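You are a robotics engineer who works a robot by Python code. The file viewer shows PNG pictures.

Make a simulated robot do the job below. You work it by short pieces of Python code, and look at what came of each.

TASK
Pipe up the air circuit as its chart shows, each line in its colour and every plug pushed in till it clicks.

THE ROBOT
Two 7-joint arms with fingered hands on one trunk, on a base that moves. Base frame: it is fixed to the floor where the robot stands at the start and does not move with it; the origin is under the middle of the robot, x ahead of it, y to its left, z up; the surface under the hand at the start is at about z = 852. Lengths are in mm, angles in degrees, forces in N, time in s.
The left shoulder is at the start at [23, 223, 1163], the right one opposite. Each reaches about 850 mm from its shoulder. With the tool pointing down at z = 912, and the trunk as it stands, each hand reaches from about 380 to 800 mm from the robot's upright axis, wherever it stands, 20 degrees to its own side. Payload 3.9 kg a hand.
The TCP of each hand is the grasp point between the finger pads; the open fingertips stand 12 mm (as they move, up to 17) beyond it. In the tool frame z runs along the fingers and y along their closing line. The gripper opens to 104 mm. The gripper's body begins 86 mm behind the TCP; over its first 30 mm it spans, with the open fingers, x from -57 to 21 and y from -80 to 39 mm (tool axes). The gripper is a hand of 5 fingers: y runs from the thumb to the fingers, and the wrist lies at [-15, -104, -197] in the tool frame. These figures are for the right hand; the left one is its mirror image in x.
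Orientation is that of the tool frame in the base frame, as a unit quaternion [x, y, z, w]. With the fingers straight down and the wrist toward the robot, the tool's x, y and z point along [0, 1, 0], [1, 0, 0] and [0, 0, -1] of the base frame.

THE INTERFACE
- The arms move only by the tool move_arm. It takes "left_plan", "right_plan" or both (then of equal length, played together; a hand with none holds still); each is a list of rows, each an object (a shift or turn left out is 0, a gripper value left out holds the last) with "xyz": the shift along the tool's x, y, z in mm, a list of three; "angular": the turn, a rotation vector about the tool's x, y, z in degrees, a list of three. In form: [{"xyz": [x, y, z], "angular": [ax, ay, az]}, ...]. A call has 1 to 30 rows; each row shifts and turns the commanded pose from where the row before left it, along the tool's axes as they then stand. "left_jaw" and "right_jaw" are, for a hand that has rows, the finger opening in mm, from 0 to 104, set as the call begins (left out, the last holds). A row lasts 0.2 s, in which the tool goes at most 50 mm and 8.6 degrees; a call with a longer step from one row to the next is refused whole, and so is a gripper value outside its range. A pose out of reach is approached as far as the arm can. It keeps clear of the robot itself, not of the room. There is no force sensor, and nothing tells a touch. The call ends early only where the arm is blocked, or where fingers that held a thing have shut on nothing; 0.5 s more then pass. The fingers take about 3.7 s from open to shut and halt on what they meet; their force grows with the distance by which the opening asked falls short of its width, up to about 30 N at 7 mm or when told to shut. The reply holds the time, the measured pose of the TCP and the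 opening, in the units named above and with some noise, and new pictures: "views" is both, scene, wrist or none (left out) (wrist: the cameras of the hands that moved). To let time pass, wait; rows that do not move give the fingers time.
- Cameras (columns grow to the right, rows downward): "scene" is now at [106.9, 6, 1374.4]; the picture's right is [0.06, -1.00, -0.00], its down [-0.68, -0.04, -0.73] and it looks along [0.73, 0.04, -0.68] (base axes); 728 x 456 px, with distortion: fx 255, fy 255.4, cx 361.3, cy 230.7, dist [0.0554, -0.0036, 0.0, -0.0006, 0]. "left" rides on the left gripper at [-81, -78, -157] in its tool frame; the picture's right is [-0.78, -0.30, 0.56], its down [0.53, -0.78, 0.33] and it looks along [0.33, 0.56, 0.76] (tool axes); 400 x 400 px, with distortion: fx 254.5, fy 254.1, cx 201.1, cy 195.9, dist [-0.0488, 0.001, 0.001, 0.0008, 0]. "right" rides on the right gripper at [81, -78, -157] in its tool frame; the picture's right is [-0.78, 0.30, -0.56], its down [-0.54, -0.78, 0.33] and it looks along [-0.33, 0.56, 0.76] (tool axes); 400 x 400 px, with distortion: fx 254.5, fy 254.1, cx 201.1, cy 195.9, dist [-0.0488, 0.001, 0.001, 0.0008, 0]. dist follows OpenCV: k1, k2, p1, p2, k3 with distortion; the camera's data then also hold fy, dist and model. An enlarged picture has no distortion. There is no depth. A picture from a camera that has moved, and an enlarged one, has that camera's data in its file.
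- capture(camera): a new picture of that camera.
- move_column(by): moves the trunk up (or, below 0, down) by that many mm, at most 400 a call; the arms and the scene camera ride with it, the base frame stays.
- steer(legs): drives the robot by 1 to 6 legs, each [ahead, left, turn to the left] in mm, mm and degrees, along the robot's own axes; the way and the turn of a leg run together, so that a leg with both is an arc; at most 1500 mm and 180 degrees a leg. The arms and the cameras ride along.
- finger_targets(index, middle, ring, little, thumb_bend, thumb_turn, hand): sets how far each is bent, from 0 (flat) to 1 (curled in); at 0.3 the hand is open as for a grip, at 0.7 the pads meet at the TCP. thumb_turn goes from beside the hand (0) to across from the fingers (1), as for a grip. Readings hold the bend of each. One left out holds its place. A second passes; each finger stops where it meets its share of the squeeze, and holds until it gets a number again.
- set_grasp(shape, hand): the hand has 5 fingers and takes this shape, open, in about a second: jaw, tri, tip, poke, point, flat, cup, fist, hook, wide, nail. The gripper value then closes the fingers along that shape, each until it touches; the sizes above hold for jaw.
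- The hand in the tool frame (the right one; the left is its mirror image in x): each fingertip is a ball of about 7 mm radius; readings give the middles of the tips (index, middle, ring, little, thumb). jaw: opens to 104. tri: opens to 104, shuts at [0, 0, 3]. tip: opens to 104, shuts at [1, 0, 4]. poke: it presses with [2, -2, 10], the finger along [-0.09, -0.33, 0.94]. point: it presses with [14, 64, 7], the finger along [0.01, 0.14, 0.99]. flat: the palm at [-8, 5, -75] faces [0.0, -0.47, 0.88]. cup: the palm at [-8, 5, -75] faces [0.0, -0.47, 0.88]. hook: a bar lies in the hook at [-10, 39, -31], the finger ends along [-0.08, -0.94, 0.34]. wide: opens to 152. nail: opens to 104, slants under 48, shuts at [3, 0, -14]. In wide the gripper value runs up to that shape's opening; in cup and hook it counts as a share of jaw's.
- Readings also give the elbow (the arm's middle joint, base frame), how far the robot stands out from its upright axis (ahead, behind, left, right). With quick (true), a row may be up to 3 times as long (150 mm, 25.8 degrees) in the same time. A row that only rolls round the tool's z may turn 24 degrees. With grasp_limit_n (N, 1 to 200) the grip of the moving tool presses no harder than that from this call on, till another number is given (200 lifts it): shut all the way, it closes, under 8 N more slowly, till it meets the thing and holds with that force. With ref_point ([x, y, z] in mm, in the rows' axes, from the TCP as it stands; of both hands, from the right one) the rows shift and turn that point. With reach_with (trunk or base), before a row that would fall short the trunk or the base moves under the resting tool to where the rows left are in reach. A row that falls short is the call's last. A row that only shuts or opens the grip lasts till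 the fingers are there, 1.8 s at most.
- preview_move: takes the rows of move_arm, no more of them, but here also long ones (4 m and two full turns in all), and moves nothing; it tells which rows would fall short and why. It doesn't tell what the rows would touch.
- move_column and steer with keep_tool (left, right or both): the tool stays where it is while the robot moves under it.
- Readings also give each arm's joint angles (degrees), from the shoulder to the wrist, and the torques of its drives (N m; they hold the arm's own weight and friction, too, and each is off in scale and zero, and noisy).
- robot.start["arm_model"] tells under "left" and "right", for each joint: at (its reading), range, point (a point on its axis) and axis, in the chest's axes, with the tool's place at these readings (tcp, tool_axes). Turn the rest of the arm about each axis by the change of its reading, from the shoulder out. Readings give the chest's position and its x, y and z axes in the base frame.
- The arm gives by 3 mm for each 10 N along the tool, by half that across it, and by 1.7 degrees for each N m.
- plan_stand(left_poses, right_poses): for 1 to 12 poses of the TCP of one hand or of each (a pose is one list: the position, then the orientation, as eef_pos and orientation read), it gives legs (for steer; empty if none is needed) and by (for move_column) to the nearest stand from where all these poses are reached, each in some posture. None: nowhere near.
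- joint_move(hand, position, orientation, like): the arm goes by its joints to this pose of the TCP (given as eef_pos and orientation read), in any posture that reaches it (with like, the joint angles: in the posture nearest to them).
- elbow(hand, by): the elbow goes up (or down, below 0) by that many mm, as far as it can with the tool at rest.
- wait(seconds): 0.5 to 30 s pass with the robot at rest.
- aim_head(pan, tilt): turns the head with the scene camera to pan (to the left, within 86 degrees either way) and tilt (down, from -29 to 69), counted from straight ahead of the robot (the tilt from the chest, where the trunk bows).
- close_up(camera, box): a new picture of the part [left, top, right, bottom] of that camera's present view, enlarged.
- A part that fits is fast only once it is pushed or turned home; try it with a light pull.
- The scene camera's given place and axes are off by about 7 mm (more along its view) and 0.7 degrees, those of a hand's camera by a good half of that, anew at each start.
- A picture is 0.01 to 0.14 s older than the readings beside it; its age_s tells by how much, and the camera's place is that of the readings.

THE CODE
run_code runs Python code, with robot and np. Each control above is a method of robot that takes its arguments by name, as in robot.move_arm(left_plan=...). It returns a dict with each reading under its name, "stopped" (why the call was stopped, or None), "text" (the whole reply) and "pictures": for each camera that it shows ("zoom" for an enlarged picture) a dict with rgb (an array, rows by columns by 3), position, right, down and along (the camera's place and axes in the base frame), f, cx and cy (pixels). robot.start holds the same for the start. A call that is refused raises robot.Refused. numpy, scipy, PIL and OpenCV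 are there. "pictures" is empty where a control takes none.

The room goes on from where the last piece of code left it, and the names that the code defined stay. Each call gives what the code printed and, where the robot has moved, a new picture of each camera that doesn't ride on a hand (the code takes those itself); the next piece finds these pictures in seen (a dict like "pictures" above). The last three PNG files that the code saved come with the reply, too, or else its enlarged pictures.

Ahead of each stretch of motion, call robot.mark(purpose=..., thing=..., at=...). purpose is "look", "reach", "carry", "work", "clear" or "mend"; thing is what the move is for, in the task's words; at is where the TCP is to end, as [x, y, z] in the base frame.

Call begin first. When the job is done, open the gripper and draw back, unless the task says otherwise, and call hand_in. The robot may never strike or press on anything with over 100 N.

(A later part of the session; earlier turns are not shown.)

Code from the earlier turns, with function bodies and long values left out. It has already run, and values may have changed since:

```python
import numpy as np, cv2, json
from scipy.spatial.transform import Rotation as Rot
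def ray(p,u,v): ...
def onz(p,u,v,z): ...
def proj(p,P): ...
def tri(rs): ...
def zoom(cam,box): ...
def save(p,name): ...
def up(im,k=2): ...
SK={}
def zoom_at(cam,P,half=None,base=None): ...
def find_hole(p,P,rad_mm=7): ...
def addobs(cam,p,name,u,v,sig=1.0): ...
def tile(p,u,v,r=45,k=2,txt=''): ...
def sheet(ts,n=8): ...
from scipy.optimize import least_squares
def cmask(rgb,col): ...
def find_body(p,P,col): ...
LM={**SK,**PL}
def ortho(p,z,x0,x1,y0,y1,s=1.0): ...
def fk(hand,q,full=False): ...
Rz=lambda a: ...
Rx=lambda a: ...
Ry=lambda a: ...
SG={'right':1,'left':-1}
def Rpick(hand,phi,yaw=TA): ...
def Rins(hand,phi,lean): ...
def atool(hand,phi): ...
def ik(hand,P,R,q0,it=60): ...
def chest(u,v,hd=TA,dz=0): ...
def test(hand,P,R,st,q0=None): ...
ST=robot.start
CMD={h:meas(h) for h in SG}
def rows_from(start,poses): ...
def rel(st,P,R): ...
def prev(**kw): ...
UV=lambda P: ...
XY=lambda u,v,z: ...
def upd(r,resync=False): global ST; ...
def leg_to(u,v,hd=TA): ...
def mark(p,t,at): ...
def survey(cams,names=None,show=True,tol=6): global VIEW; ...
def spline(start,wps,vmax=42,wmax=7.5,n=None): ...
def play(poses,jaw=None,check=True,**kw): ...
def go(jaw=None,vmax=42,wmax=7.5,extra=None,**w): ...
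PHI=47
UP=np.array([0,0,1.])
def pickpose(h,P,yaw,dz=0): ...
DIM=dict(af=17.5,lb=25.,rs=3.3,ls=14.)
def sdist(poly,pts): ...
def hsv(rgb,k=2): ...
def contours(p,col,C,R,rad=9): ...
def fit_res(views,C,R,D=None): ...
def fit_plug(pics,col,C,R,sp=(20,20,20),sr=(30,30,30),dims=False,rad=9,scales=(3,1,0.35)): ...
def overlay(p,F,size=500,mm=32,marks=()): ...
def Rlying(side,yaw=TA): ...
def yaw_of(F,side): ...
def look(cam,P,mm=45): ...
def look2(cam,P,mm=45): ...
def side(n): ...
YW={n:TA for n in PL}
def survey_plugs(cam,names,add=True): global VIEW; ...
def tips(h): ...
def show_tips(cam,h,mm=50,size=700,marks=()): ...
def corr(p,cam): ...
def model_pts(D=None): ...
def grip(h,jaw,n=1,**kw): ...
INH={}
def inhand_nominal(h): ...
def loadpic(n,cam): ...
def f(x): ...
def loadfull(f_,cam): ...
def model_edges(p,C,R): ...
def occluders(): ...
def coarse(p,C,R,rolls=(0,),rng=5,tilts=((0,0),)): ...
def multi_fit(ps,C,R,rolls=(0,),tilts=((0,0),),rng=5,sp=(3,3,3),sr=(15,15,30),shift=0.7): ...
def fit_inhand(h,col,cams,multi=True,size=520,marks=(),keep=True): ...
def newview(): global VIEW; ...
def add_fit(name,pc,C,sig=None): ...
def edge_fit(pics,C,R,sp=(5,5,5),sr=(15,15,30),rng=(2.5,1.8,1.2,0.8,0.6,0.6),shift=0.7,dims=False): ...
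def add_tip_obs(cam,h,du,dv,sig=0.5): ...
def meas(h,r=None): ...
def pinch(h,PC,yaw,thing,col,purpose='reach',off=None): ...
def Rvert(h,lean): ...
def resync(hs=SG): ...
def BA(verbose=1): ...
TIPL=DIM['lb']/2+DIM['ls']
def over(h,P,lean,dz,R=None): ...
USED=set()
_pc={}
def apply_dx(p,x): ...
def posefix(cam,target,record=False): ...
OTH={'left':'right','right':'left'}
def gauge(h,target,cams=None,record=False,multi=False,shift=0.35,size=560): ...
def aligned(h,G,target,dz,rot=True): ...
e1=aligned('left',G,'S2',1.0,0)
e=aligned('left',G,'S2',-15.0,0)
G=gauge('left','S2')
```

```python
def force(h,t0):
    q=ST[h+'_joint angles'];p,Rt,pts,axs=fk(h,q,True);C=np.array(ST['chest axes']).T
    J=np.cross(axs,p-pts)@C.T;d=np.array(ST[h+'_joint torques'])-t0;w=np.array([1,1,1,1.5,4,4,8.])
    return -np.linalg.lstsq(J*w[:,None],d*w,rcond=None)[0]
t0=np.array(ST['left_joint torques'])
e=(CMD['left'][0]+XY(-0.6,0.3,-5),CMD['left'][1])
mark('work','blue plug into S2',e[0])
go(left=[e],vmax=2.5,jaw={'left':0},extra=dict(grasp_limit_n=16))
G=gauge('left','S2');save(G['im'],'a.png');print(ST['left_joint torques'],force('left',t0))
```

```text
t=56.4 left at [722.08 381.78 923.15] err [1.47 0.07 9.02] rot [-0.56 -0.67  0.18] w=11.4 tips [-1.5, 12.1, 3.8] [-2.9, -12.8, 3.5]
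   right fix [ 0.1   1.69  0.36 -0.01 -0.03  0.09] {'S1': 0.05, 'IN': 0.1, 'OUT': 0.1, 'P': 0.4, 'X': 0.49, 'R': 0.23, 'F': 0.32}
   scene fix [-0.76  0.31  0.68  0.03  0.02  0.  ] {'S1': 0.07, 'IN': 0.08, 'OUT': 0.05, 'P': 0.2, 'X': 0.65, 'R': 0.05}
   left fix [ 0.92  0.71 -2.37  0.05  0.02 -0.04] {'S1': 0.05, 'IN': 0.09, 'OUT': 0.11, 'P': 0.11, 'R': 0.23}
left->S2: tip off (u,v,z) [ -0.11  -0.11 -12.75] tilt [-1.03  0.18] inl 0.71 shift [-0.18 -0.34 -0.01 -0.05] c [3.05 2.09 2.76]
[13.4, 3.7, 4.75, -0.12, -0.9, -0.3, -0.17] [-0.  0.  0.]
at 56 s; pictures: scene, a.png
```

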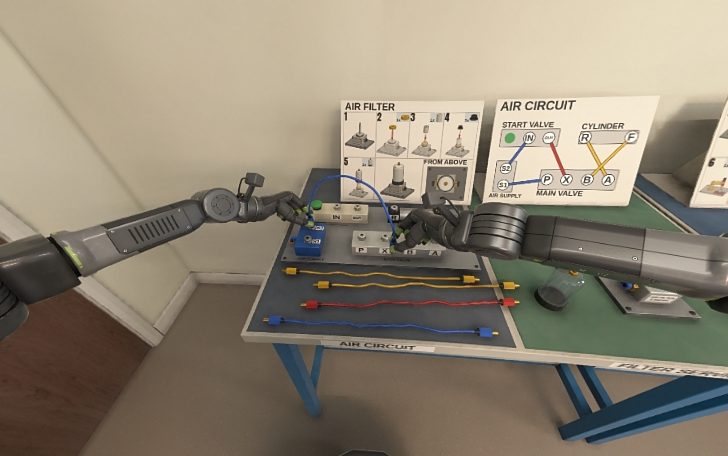

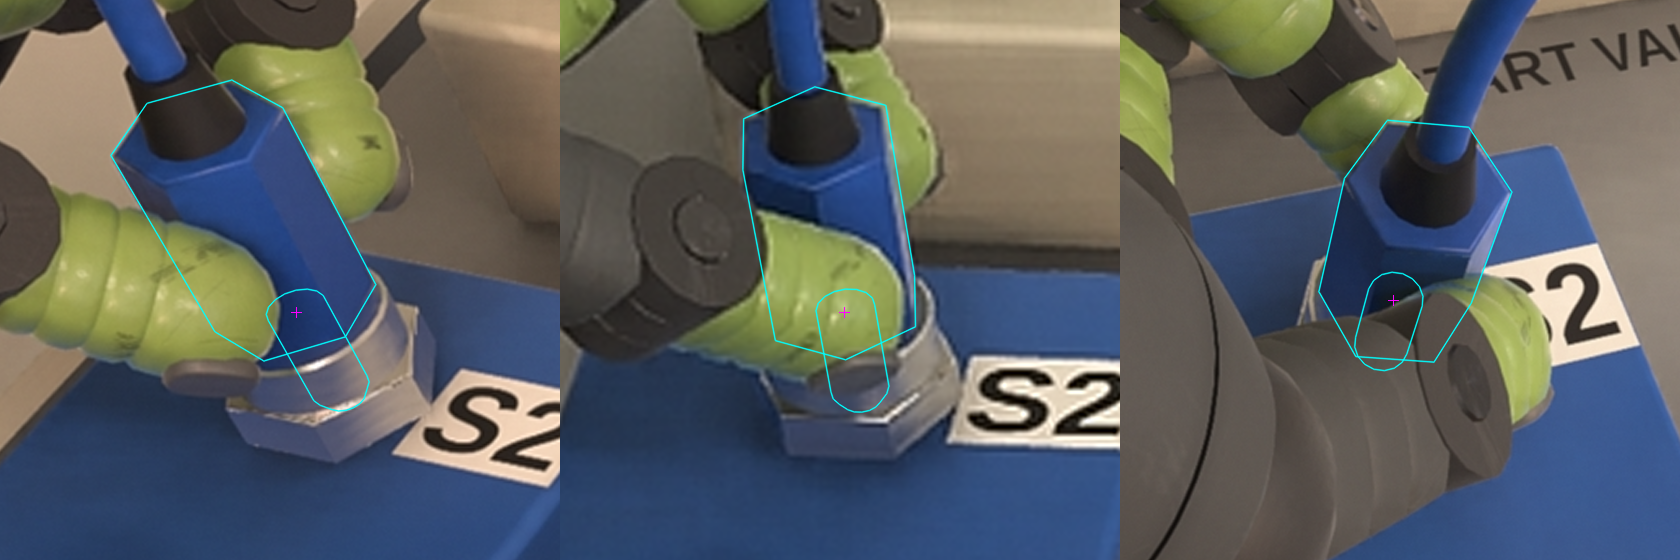

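```python
e=(CMD['left'][0]+[0,0,-2.5],CMD['left'][1])
mark('work','blue plug into S2',e[0])
go(left=[e],vmax=2.5)
G=gauge('left','S2');i1=G['im'];t0=np.array(ST['left_joint torques'])
e=(CMD['left'][0]+[1,0,13],CMD['left'][1])
mark('work','light pull on the blue plug in S2',e[0])
go(left=[e],vmax=5)
G=gauge('left','S2');save(np.vstack([i1,G['im']]),'a.png');print(ST['left_joint torques'],1000*force('left',t0))
```

```text
t=57.2 left at [721.68 381.63 920.51] err [ 1.07 -0.09  8.87] rot [-0.49 -0.68  0.14] w=11.5 tips [-1.5, 12.1, 3.8] [-2.9, -12.8, 3.5]
   right fix [ 0.59  1.03 -0.74 -0.   -0.   -0.03] {'S1': 0.08, 'IN': 0.06, 'OUT': 0.14, 'P': 0.42, 'X': 0.37, 'R': 0.17, 'F': 0.15}
   scene fix [-0.66  0.31  0.6   0.03  0.01  0.  ] {'S1': 0.06, 'IN': 0.06, 'OUT': 0.02, 'P': 0.22, 'X': 0.63, 'R': 0.02}
   left fix [ 1.08  0.83 -0.36 -0.   -0.03  0.02] {'S1': 0.02, 'IN': 0.1, 'OUT': 0.03, 'P': 0.08, 'R': 0.26}
left->S2: tip off (u,v,z) [ -0.22  -0.18 -12.97] tilt [-0.8   0.13] inl 0.74 shift [-0.02 -0.09 -0.06 -0.07] c [1.37 2.36 1.03]
t=58.7 left at [722.32 381.29 924.38] err [ 0.71 -0.43 -0.25] rot [ 0.12  0.07 -0.06] w=11.4 tips [-0.9, 12.2, 4.3] [1.5, -11.7, 3.5]
   right fix [ 1.03  1.83 -0.62  0.   -0.02 -0.02] {'S1': 0.09, 'IN': 0.04, 'OUT': 0.15, 'P': 0.48, 'X': 0.34, 'R': 0.16, 'F': 0.16}
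   scene fix [-0.76  0.26  0.66  0.04  0.01  0.01] {'S1': 0.06, 'IN': 0.08, 'OUT': 0.05, 'P': 0.19, 'X': 0.68, 'R': 0.01}
   left fix [-0.23  0.26 -1.59  0.04  0.03  0.05] {'S1': 0.05, 'IN': 0.09, 'OUT': 0.01, 'P': 0.17, 'R': 0.1}
left->S2: tip off (u,v,z) [  0.25   0.29 -13.51] tilt [0.6  0.07] inl 0.73 shift [ 0.12  0.13  0.11 -0.3 ] c [5.09 1.58 3.52]
[24.27, 5.56, 13.1, 0.39, 0.12, 1.62, 0.11] [  5.96  -4.5  -20.71]
at 59 s; pictures: scene, a.png
```

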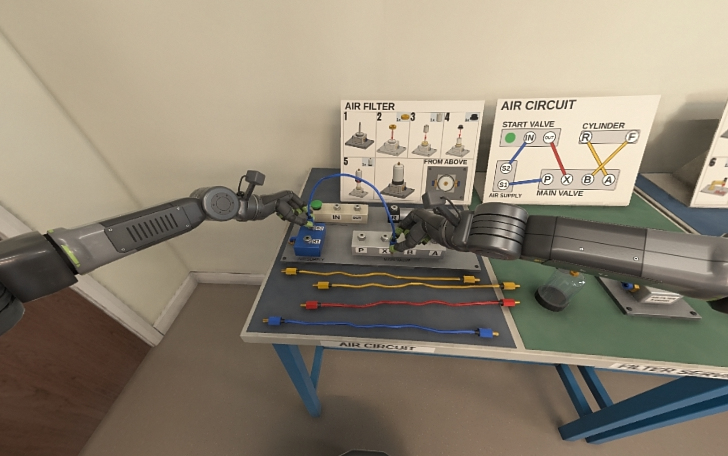

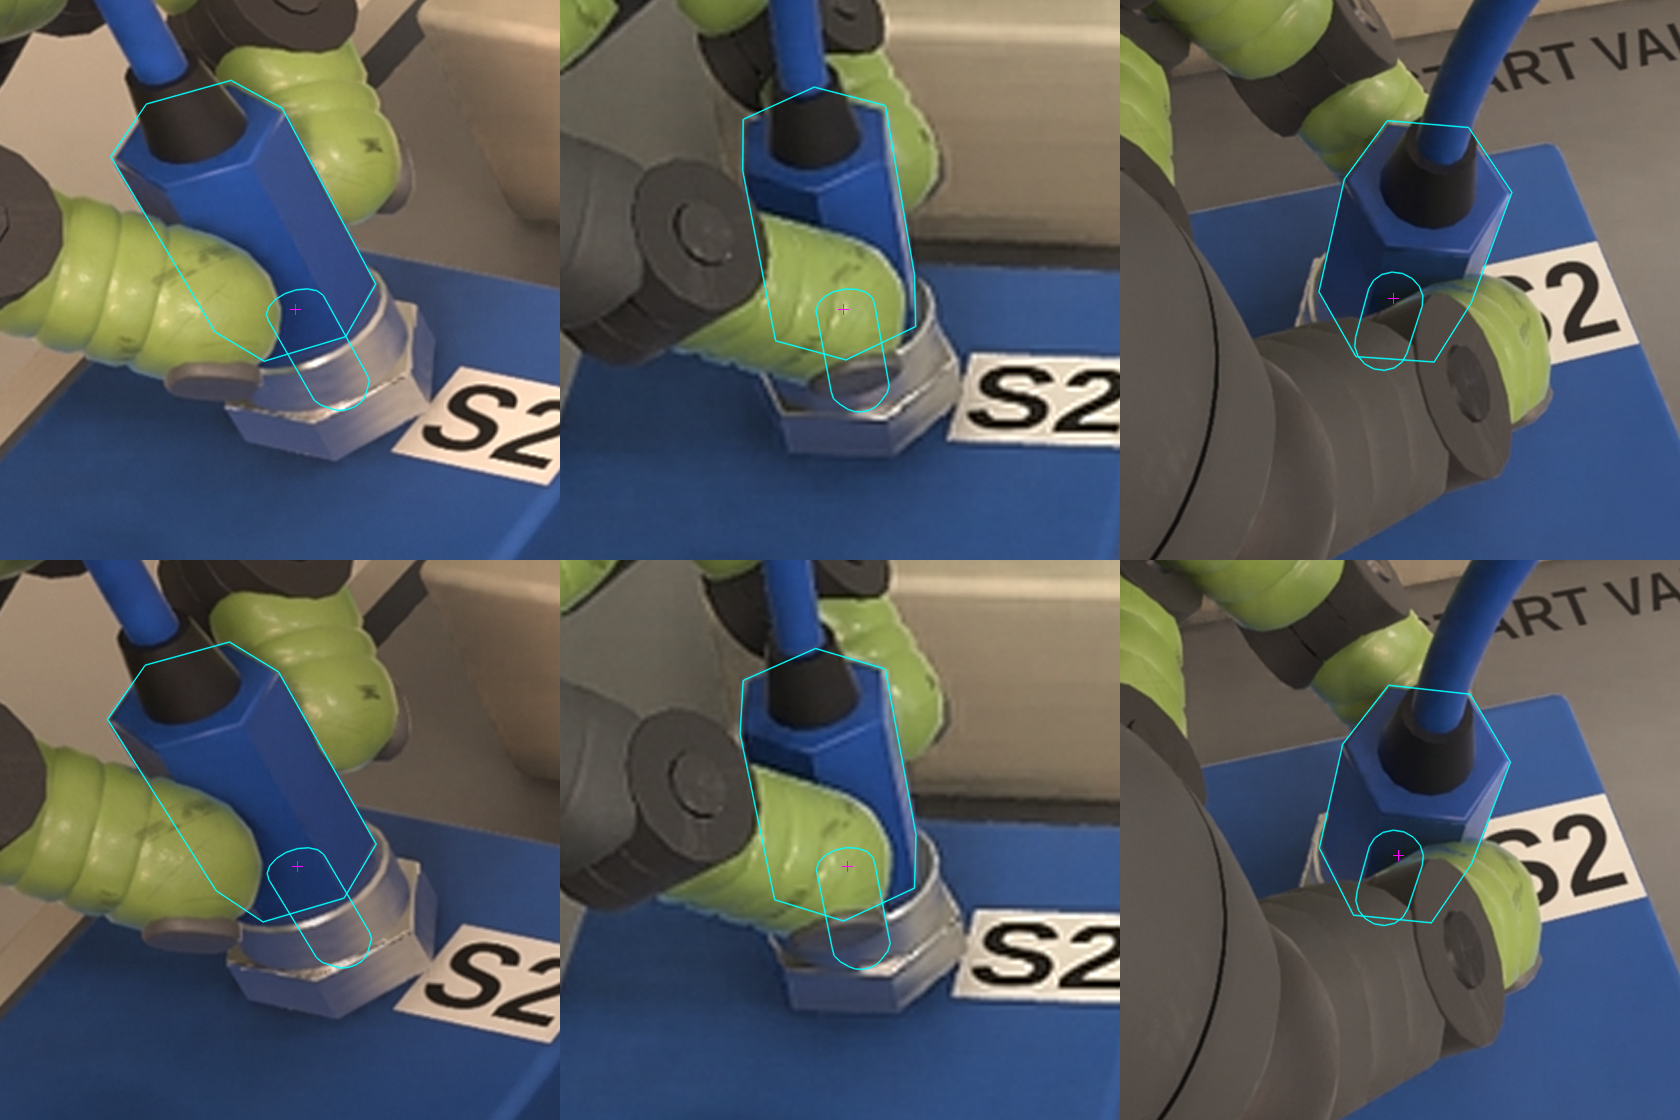

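```python
e=(CMD['left'][0]+[0,0,2.5],CMD['left'][1])
mark('work','light pull on the blue plug in S2',e[0])
go(left=[e],vmax=5)
G=gauge('left','S2');print(1000*force('left',t0))
assert G['off'][2]<-12.3
def release(h):
    P,R=CMD[h];mark('clear','plug',P)
    play({h:[(P-[0,0,2],R),(P-[0,0,3],R),(P-[0,0,3],R)]},{h:30});INH.pop(h,None)
release('left')
P,R=CMD['left']
eL=(XY(705,440,965),Rins('left',PHI,5));eR=over('right',LM['IN'],0,8)
mark('carry','blue plug to IN',eR[0])
go(left=[(P+XY(0,30,14),R),eL],right=[(CMD['right'][0]+XY(45,20,4),eR[1]),(eR[0]+XY(-22,-18,24),eR[1]),eR],vmax=30)
G=gauge('right','IN',record=True,multi=True);save(G['im'],'a.png')
save(np.hstack([up(robot.capture(camera=c)['pictures'][c]) for c in('left','right')]),'b.png')
```

```text
t=59.6 left at [721.72 380.9  925.  ] err [ 0.11 -0.82 -2.13] rot [ 0.23  0.14 -0.06] w=10.0 tips [-0.9, 12.2, 4.3] [1.5, -11.7, 3.5]
   right fix [ 1.01  1.79 -0.63 -0.   -0.03 -0.01] {'S1': 0.1, 'IN': 0.05, 'OUT': 0.14, 'P': 0.51, 'X': 0.36, 'R': 0.15, 'F': 0.19}
   scene fix [-0.7   0.34  0.57  0.03  0.01  0.01] {'S1': 0.05, 'IN': 0.07, 'OUT': 0.01, 'P': 0.3, 'X': 0.69, 'R': 0.04}
   left fix [ 0.09  1.   -1.17  0.03  0.02  0.02] {'S1': 0.02, 'IN': 0.11, 'OUT': 0.06, 'P': 0.1, 'R': 0.18}
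left->S2: tip off (u,v,z) [ -0.33  -0.59 -12.74] tilt [ 0.36 -2.89] inl 0.71 shift [-0.15 -0.19 -0.14 -0.14] c [5.52 1.75 2.92]
[  7.47  -4.74 -24.78]
t=60.8 left at [722.35 381.79 926.36] err [0.74 0.08 2.23] rot [ 0.17 -0.2   0.11] w=27.6 tips [0.1, 21.9, 4.5] [1.0, -23.5, 3.8]
t=64.2 left at [651.36 516.57 966.65] err [0.25 0.16 1.65] rot [-0.13 -0.1   0.23] w=28.4 tips [0.1, 21.9, 4.5] [-0.2, -22.7, 3.2]
t=64.2 right at [816.09 335.22 948.5 ] err [-1.01 -0.57  1.13] rot [ 0.08 -0.15 -0.03] w=9.3 tips [0.1, 12.6, 5.3] [-0.1, -13.8, 2.7]
   left fix [ 0.21  1.58 -0.58  0.05 -0.03  0.01] {'S1': 0.24, 'IN': 0.01}
   scene fix [-0.58  0.37  0.51  0.02  0.01  0.01] {'S1': 0.22, 'IN': 0.01, 'OUT': 0.06, 'P': 0.3, 'X': 0.59, 'B': 0.12, 'A': 0.1, 'R': 0.03}
   right fix [0. 0. 0. 0. 0. 0.] {}
right->IN: tip off (u,v,z) [-7.24  0.67  9.63] tilt [-10.62   2.31] inl 0.35 shift [-0.09  0.38  0.07 -0.  ] c [-4.91 -0.71  5.67]
at 64 s; pictures: scene, a.png, b.png
```

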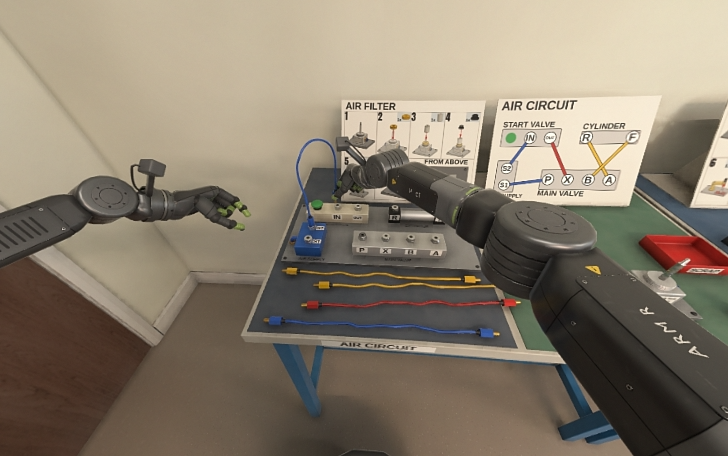

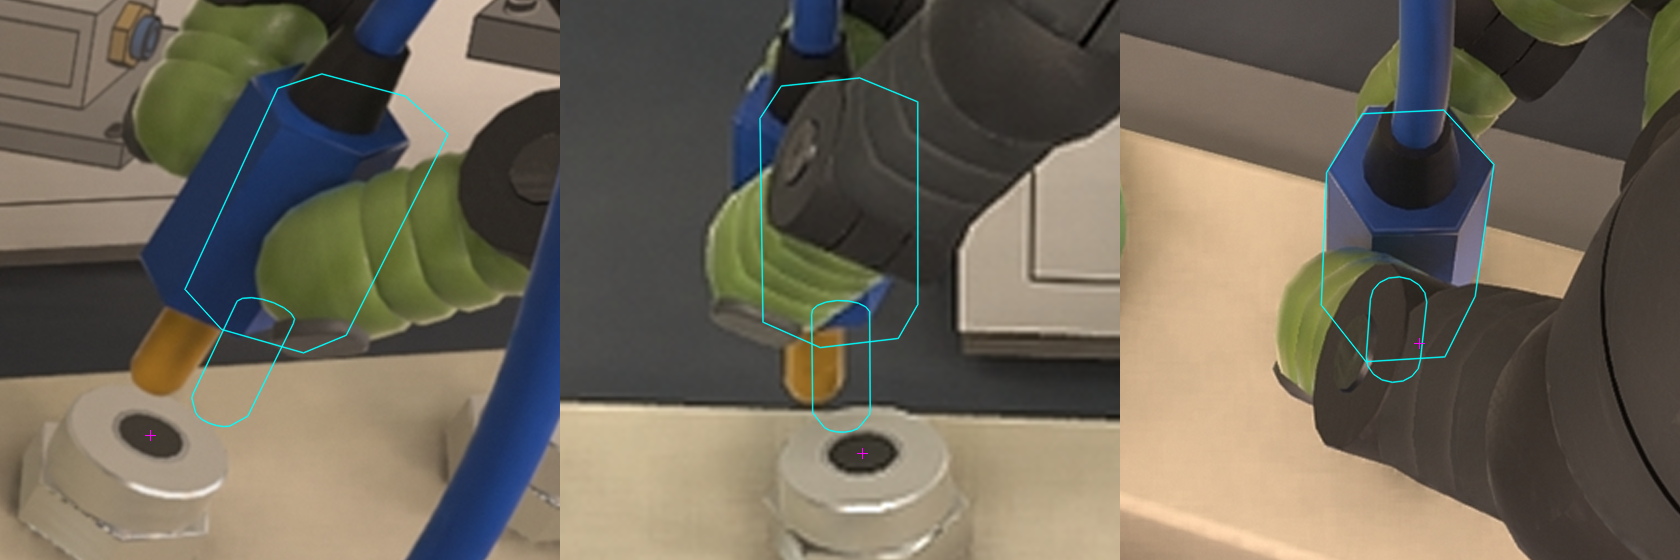

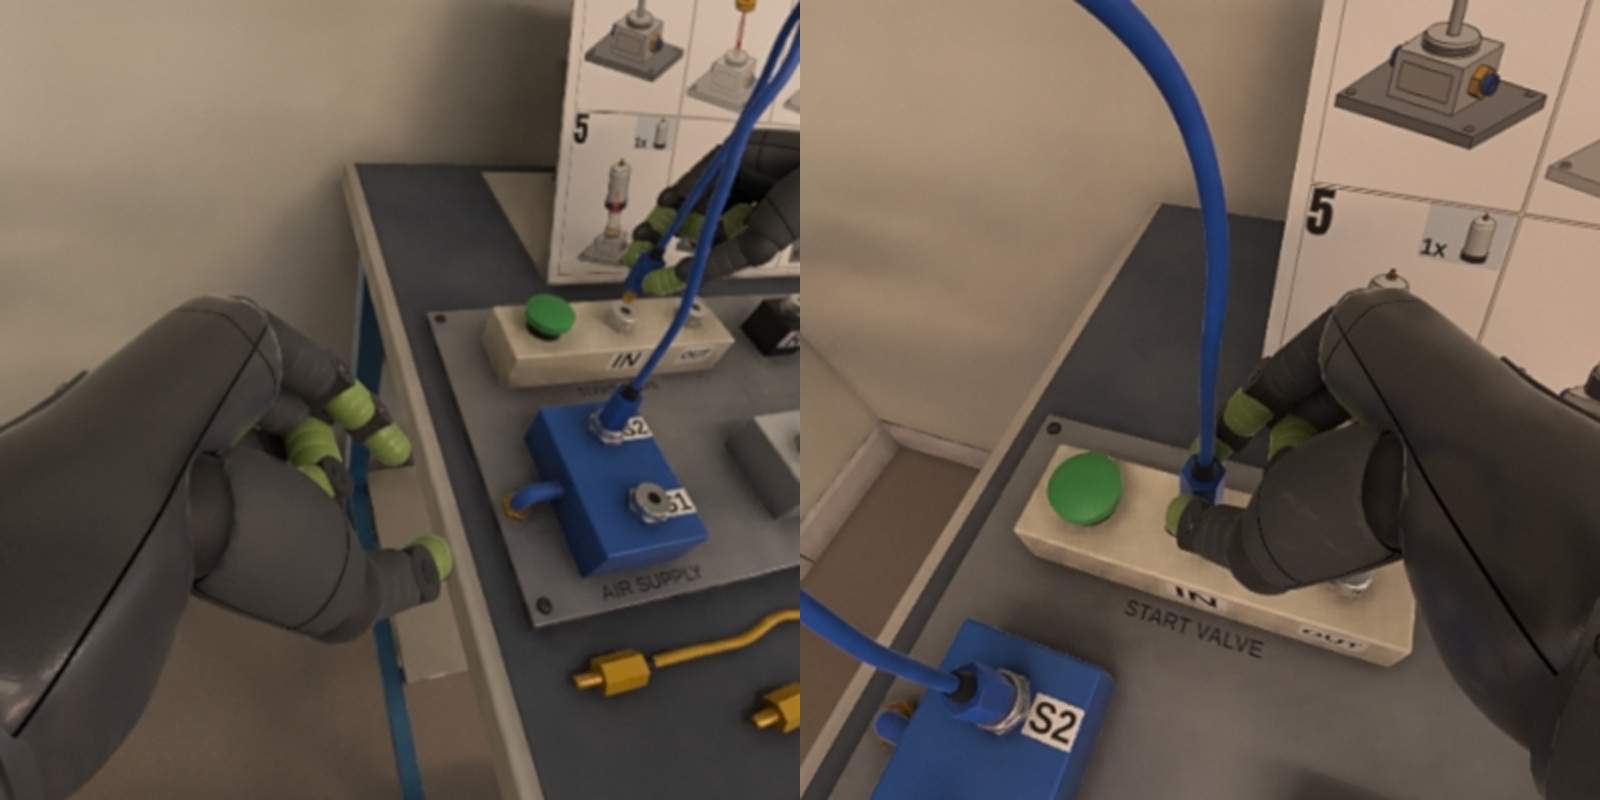

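```python
def occluders():
    out=[]
    for h in SG:
        P,R=meas(h);T=np.array(ST[h+'_fingertips']);s=SG[h]
        out+=[(P+R@T[0],P+R@(T[0]+[3*s,10,-30]),7.3),(P+R@T[4],P+R@(T[4]+[0,-10,-20]),8.5),(P+R@(T[4]+[0,-11,-22]),P+R@(T[4]+[0,-25,-55]),11.5)]
    return out
def gauge(h,target,cams=None,record=False,multi=False,shift=0.35,size=560,rng=5):
    cams=cams or [OTH[h],'scene',h]
    P,R=meas(h);c,r=INH[h];C=P+R@c;ps=[];sh=[]
    for cam in cams:
        p=look(cam,C+R@r[:,2]*10,36)
        if p is None: continue
        x,n=posefix(cam,target,record);p=apply_dx(p,x);p['occ']=occluders();ps.append(p);sh+=[shift if n else 1.3]*2
    Fs=[];sh=np.array(sh[2:])
    for k in range(len(ps)):
        if ps[k]['cam']=='scene' and len(ps)>2: continue
        o=[ps[k]]+[p for p in ps if p is not ps[k] and (p['cam']!='scene' or len(ps)==2)]
        for m in ((0,1) if multi else (0,)):
            F=multi_fit(o,C,R@r,(0,10,-10,20,-20,30) if m else (0,),[(i,j) for i in(0,-6,6) for j in(0,-6,6)] if m else((0,0),),rng=rng,shift=1.5)
            Fs.append(edge_fit(ps,F['C'],F['R'],rng=(2.5,2,1.5,1,.7,.6),shift=sh))
    F=max(Fs,key=lambda f:f['inl'])
    tip=F['C']+F['R'][:,2]*TIPL;F['tip']=tip;F['off']=tip-LM[target];F['ps']=ps
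    INH[h]=(R.T@(F['C']-P),R.T@F['R'])
    a=UV(F['R'][:,2])
    print(f"{h}->{target}: tip off (u,v,z) {UV(F['off'])} tilt {np.degrees(a[:2])} inl {[round(f['inl'],2) for f in Fs]} shift {F['shift']} c {INH[h][0]}")
    F['im']=np.hstack([overlay(p,F,size,mm=30,marks=[LM[target]]) for p in ps]);return F
INH['right']=(np.array([-4,1,5.5]),inhand_nominal('right')[1])
G=gauge('right','IN',multi=True);save(G['im'],'a.png')
```

```text
right->IN: tip off (u,v,z) [0.03 4.37 8.42] tilt [-1.71  4.19] inl [0.77, 0.78, 0.78, 0.34] shift [-0.37 -0.16  2.03  1.53] c [-3.2   2.64  8.14]
at 64 s; pictures: a.png
```

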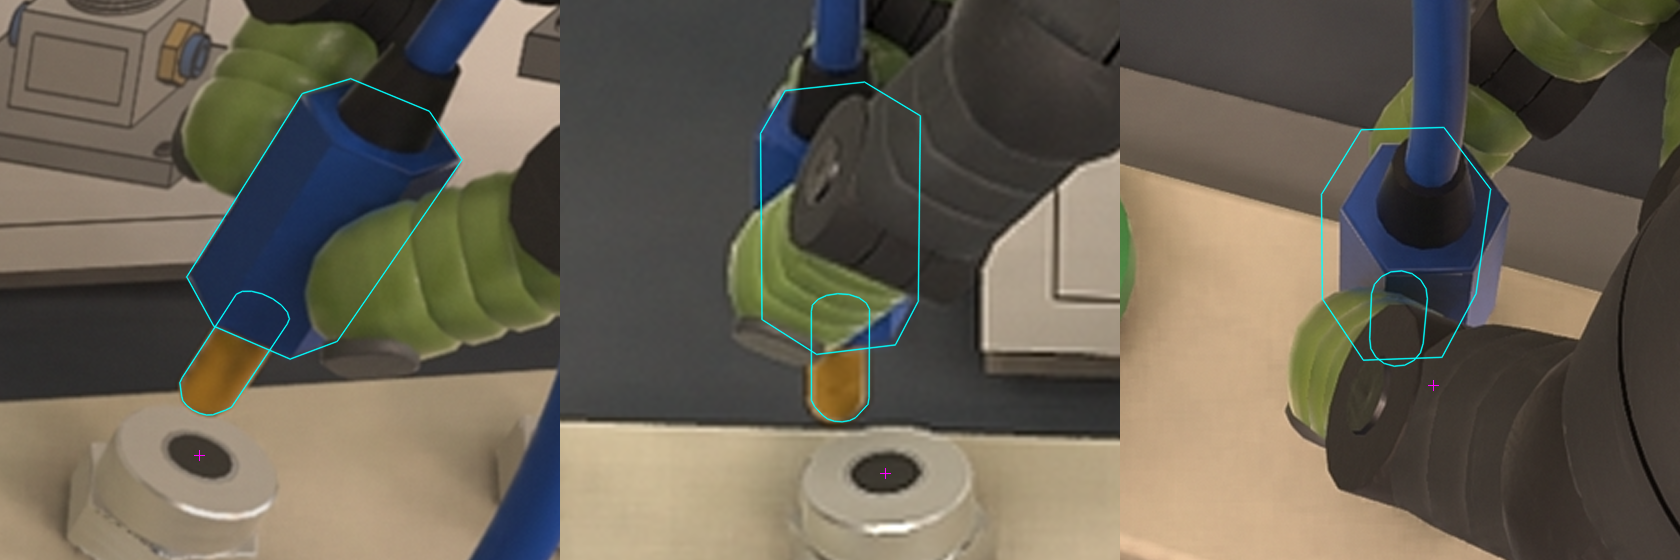

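```python
G=gauge('right','IN',cams=['left','scene']);i1=G['im']
e=aligned('right',G,'IN',2.0)
mark('carry','blue plug to IN',e[0])
go(right=[e],vmax=8)
USED.add('IN')
for cam in('left','scene'): _pc[(cam,ST['time'])]=[v for k,v in _pc.items() if k[0]==cam][-1]
G=gauge('right','IN',cams=['left','scene']);save(np.vstack([i1,G['im']]),'a.png')
```

```text
right->IN: tip off (u,v,z) [-0.11  4.55  8.56] tilt [-1.61  4.05] inl [0.55, 0.74] shift [-0.22 -0.08] c [-2.92  2.46  8.17]
t=65.2 right at [816.26 334.23 943.15] err [-0.27  0.71  2.16] rot [-0.02  0.29 -0.04] w=9.3 tips [0.1, 12.6, 5.3] [-0.1, -13.8, 2.7]
right->IN: tip off (u,v,z) [0.25 0.14 2.54] tilt [ 0.25 -0.35] inl [0.55, 0.66] shift [-0.27  0.17] c [-3.91  1.76  8.03]
at 65 s; pictures: scene, a.png
```

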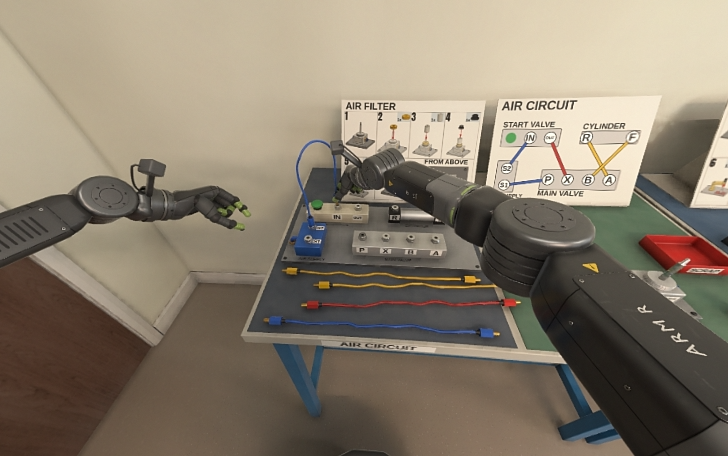

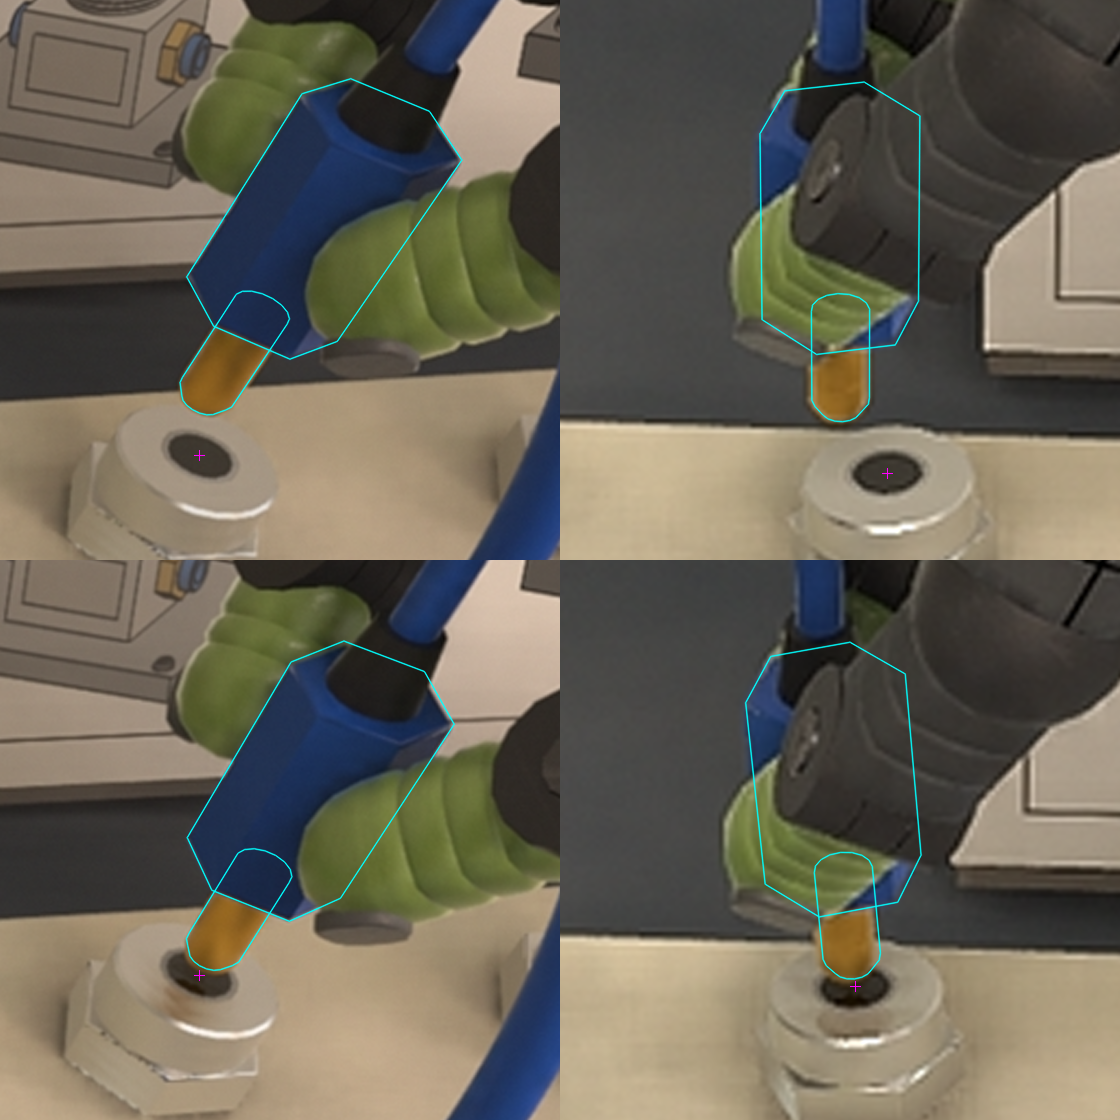

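```python
def press(h,G,target,col,depth=-22.5,cams=None):
    off=G['off'].copy();P,R=CMD[h];B=P-off*[.8,.8,1];USED.add(target)
    mark('work',f'{col} plug into {target}',B+UP*-13)
    play({h:[(B+UP*z,R) for z in (0.5,-3,-7,-10)]})
    zs=np.linspace(-10,depth,5)[1:]
    play({h:[(B+UP*z,R) for z in zs]},{h:0},grasp_limit_n=16)
    t0=np.array(ST[h+'_joint torques'])
    G=gauge(h,target,cams);return B,R,G,t0
def tug(h,B,R,target,col,t0,cams=None):
    mark('work',f'light pull on the {col} plug in {target}',B+UP*-13)
    play({h:[(B+UP*z,R) for z in (-18,-13,-9,-7.2)]})
    G=gauge(h,target,cams);print('force change',1000*force(h,t0));return G
B,R,G,t0=press('right',G,'IN','blue',cams=['left','scene']);ims=[G['im']]
if G['off'][2]<-12.2:
    G=tug('right',B,R,'IN','blue',t0,['left','scene']);ims+=[G['im']]
save(np.vstack(ims),'a.png')
```

```text
t=66.4 right at [816.91 332.2  932.4 ] err [ 0.56 -1.19  3.95] rot [-0.07  0.09  0.05] w=10.1 tips [1.3, 12.6, 4.8] [2.4, -11.6, 2.3]
t=67.8 right at [816.13 333.85 922.97] err [-0.22  0.45  7.02] rot [ 0.36 -0.36  0.09] w=10.3 tips [1.9, 12.4, 4.0] [1.4, -11.2, 1.4]
   left fix [ 0.28  1.41 -0.86  0.06  0.    0.03] {'S1': 0.11}
   scene fix [-0.6   0.3   0.54  0.03  0.02  0.02] {'S1': 0.16, 'OUT': 0.02, 'P': 0.28, 'X': 0.64, 'B': 0.14, 'A': 0.1, 'R': 0.07}
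right->IN: tip off (u,v,z) [ -5.52   4.84 -14.18] tilt [-13.77   9.85] inl [0.38, 0.4] shift [-0.04  0.16] c [-2.17  2.33  6.47]
t=69.3 right at [816.39 334.54 929.17] err [ 0.05  1.15 -2.07] rot [-0.03  0.19  0.06] w=8.8 tips [0.9, 11.6, 4.5] [-3.1, -11.5, 1.8]
   left fix [ 0.33  1.41 -0.83  0.06  0.    0.03] {'S1': 0.11}
   scene fix [-0.69  0.22  0.52  0.02  0.    0.02] {'S1': 0.11, 'OUT': 0.01, 'P': 0.28, 'X': 0.71, 'B': 0.18, 'A': 0.11, 'R': 0.06}
right->IN: tip off (u,v,z) [ -8.46   4.56 -13.17] tilt [-19.12   9.96] inl [0.38, 0.35] shift [-0.01 -0.23] c [-6.25  1.26 10.76]
force change [ -1.49   2.18 -19.77]
at 70 s; pictures: scene, a.png
```

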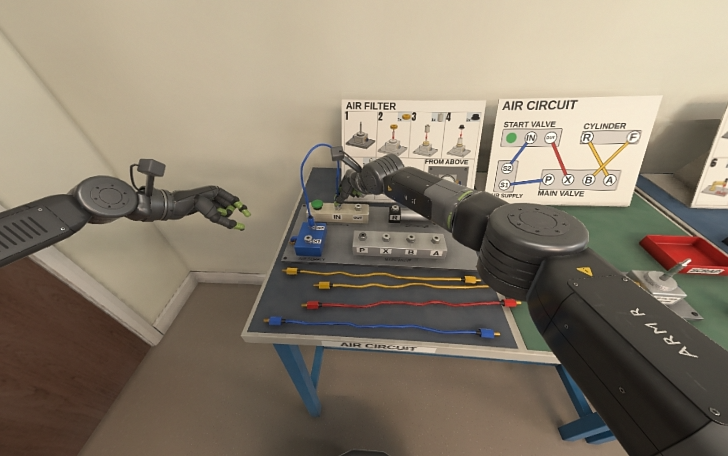

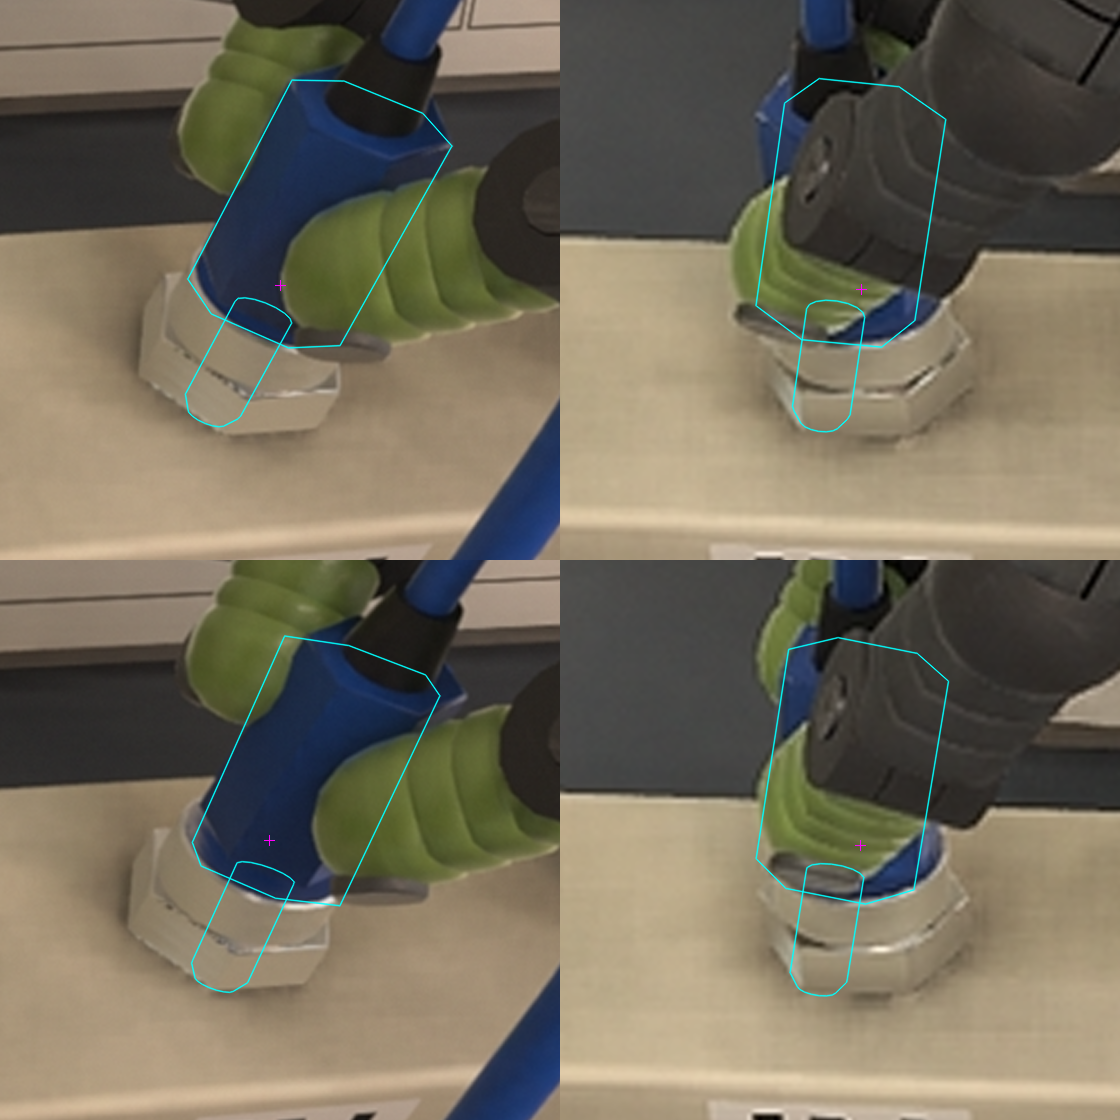

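```python
def seat(target,cams,size=420):
    ps=[]
    for cam in cams:
        p=look(cam,LM[target]+UP*8,36)
        if p is None: continue
        p=apply_dx(p,posefix(cam,target)[0]);p['occ']=occluders();s=p['f']/((LM[target]-p['position'])@p['along'])
        g=cv2.GaussianBlur(np.sqrt(p['rgb'].astype(np.float32)*255),(0,0),max(1,0.3*s));p['g']=(cv2.Sobel(g,-1,1,0)/8*s,cv2.Sobel(g,-1,0,1)/8*s);ps.append(p)
    best=(-1,);gaps=np.arange(-1.5,9,0.2);C=LM[target]+UP*DIM['lb']/2
    for roll in range(0,60,3):
        R=Rz(roll)@Rx(180);sc=0;n=0
        for p in ps:
            P,T=model_edges(p,C,R);k=np.linalg.norm(P[:,:2],axis=1)>5;P,T=P[k],T[k]
            if len(P)<3: continue
            q=proj(p,P@R.T+C);t=proj(p,(P+T*.1)@R.T+C)-q;t/=np.linalg.norm(t,axis=1)[:,None]
            S=np.round(proj(p,((P@R.T+C)[None]+gaps[:,None,None]*UP).reshape(-1,3))).astype(int).reshape(len(gaps),-1,2);gx,gy=p['g'];u,v=S[...,0].clip(0,gx.shape[1]-1),S[...,1].clip(0,gx.shape[0]-1)
            a=np.linalg.norm(-gx[v,u]*t[None,:,1:]+gy[v,u]*t[None,:,:1],axis=2);b=np.linalg.norm(gx[v,u]*t[None,:,:1]+gy[v,u]*t[None,:,1:],axis=2)
            sc=sc+np.tanh(np.maximum(a-b,0)/25).sum(1);n+=len(P)
        sc=sc/n
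        if sc.max()>best[0]: best=(sc.max(),gaps[sc.argmax()],R)
    F=dict(C=C+UP*best[1],R=best[2],gap=best[1]);print(f'{target}: shoulder gap {best[1]:.1f} score {best[0]:.2f}')
    F['im']=np.hstack([overlay(p,F,size,mm=30) for p in ps]);return F
Sx=seat('IN',['left','scene']);assert Sx['gap']<1.2
release('right')
P,R=CMD['right']
def prepick(n,dz=30): return pickpose('left' if n[-1]=='L' else 'right',np.r_[LM[n][:2],859.4],YW[n],dz)
eL,eR=prepick('b1L'),prepick('b1R')
mark('reach','plugs of the second blue line',prepick('b1R',0)[0])
go(left=[(XY(640,410,960),CMD['left'][1]),(eL[0]+XY(8,15,40),Rpick('left',35)),eL],right=[(P+XY(0,-30,16),R),(XY(760,90,1000),Rins('right',PHI,0)),(eR[0]+XY(10,-5,50),Rpick('right',35)),eR],jaw={'left':26,'right':26})
def locate(h,n):
    p=look(h,LM[n],34);F=multi_fit([p],LM[n],Rlying(n[-1],YW[n]),tilts=[(i,0) for i in(-4,-2,0,2,4)],rng=7,sr=(10,1,1));print(n,'seen-LM',UV(F['C']-LM[n]),'yaw',round(yaw_of(F,n[-1]),1),'inl',round(F['inl'],2));return overlay(p,F,420)
save(np.hstack([Sx['im'],locate('left','b1L'),locate('right','b1R')]),'a.png')
save(np.hstack([up(robot.capture(camera=c)['pictures'][c]) for c in('left','right')]),'b.png')
```

```text
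IN: shoulder gap -1.5 score 0.43
t=70.6 right at [816.93 332.11 928.72] err [ 0.58 -1.29  0.47] rot [ 0.01  0.03 -0.05] w=27.0 tips [0.0, 21.9, 3.7] [-1.3, -21.5, 3.0]
t=75.6 left at [474.96 382.4  892.85] err [ 1.71 -0.99  1.06] rot [ 0.25 -0.1   0.04] w=27.8 tips [0.0, 19.8, 4.2] [-0.4, -20.4, 3.2]
t=75.6 right at [523.1  -37.86 890.25] err [ 1.89 -0.51 -1.53] rot [ 0.15 -0.13  0.14] w=26.0 tips [0.4, 20.6, 4.3] [0.1, -21.0, 2.7]
b1L seen-LM [ 2.15 -2.41 -0.51] yaw 7.2 inl 0.87
b1R seen-LM [ 0.8  -0.05  0.58] yaw 6.1 inl 0.79
at 76 s; pictures: scene, a.png, b.png
```

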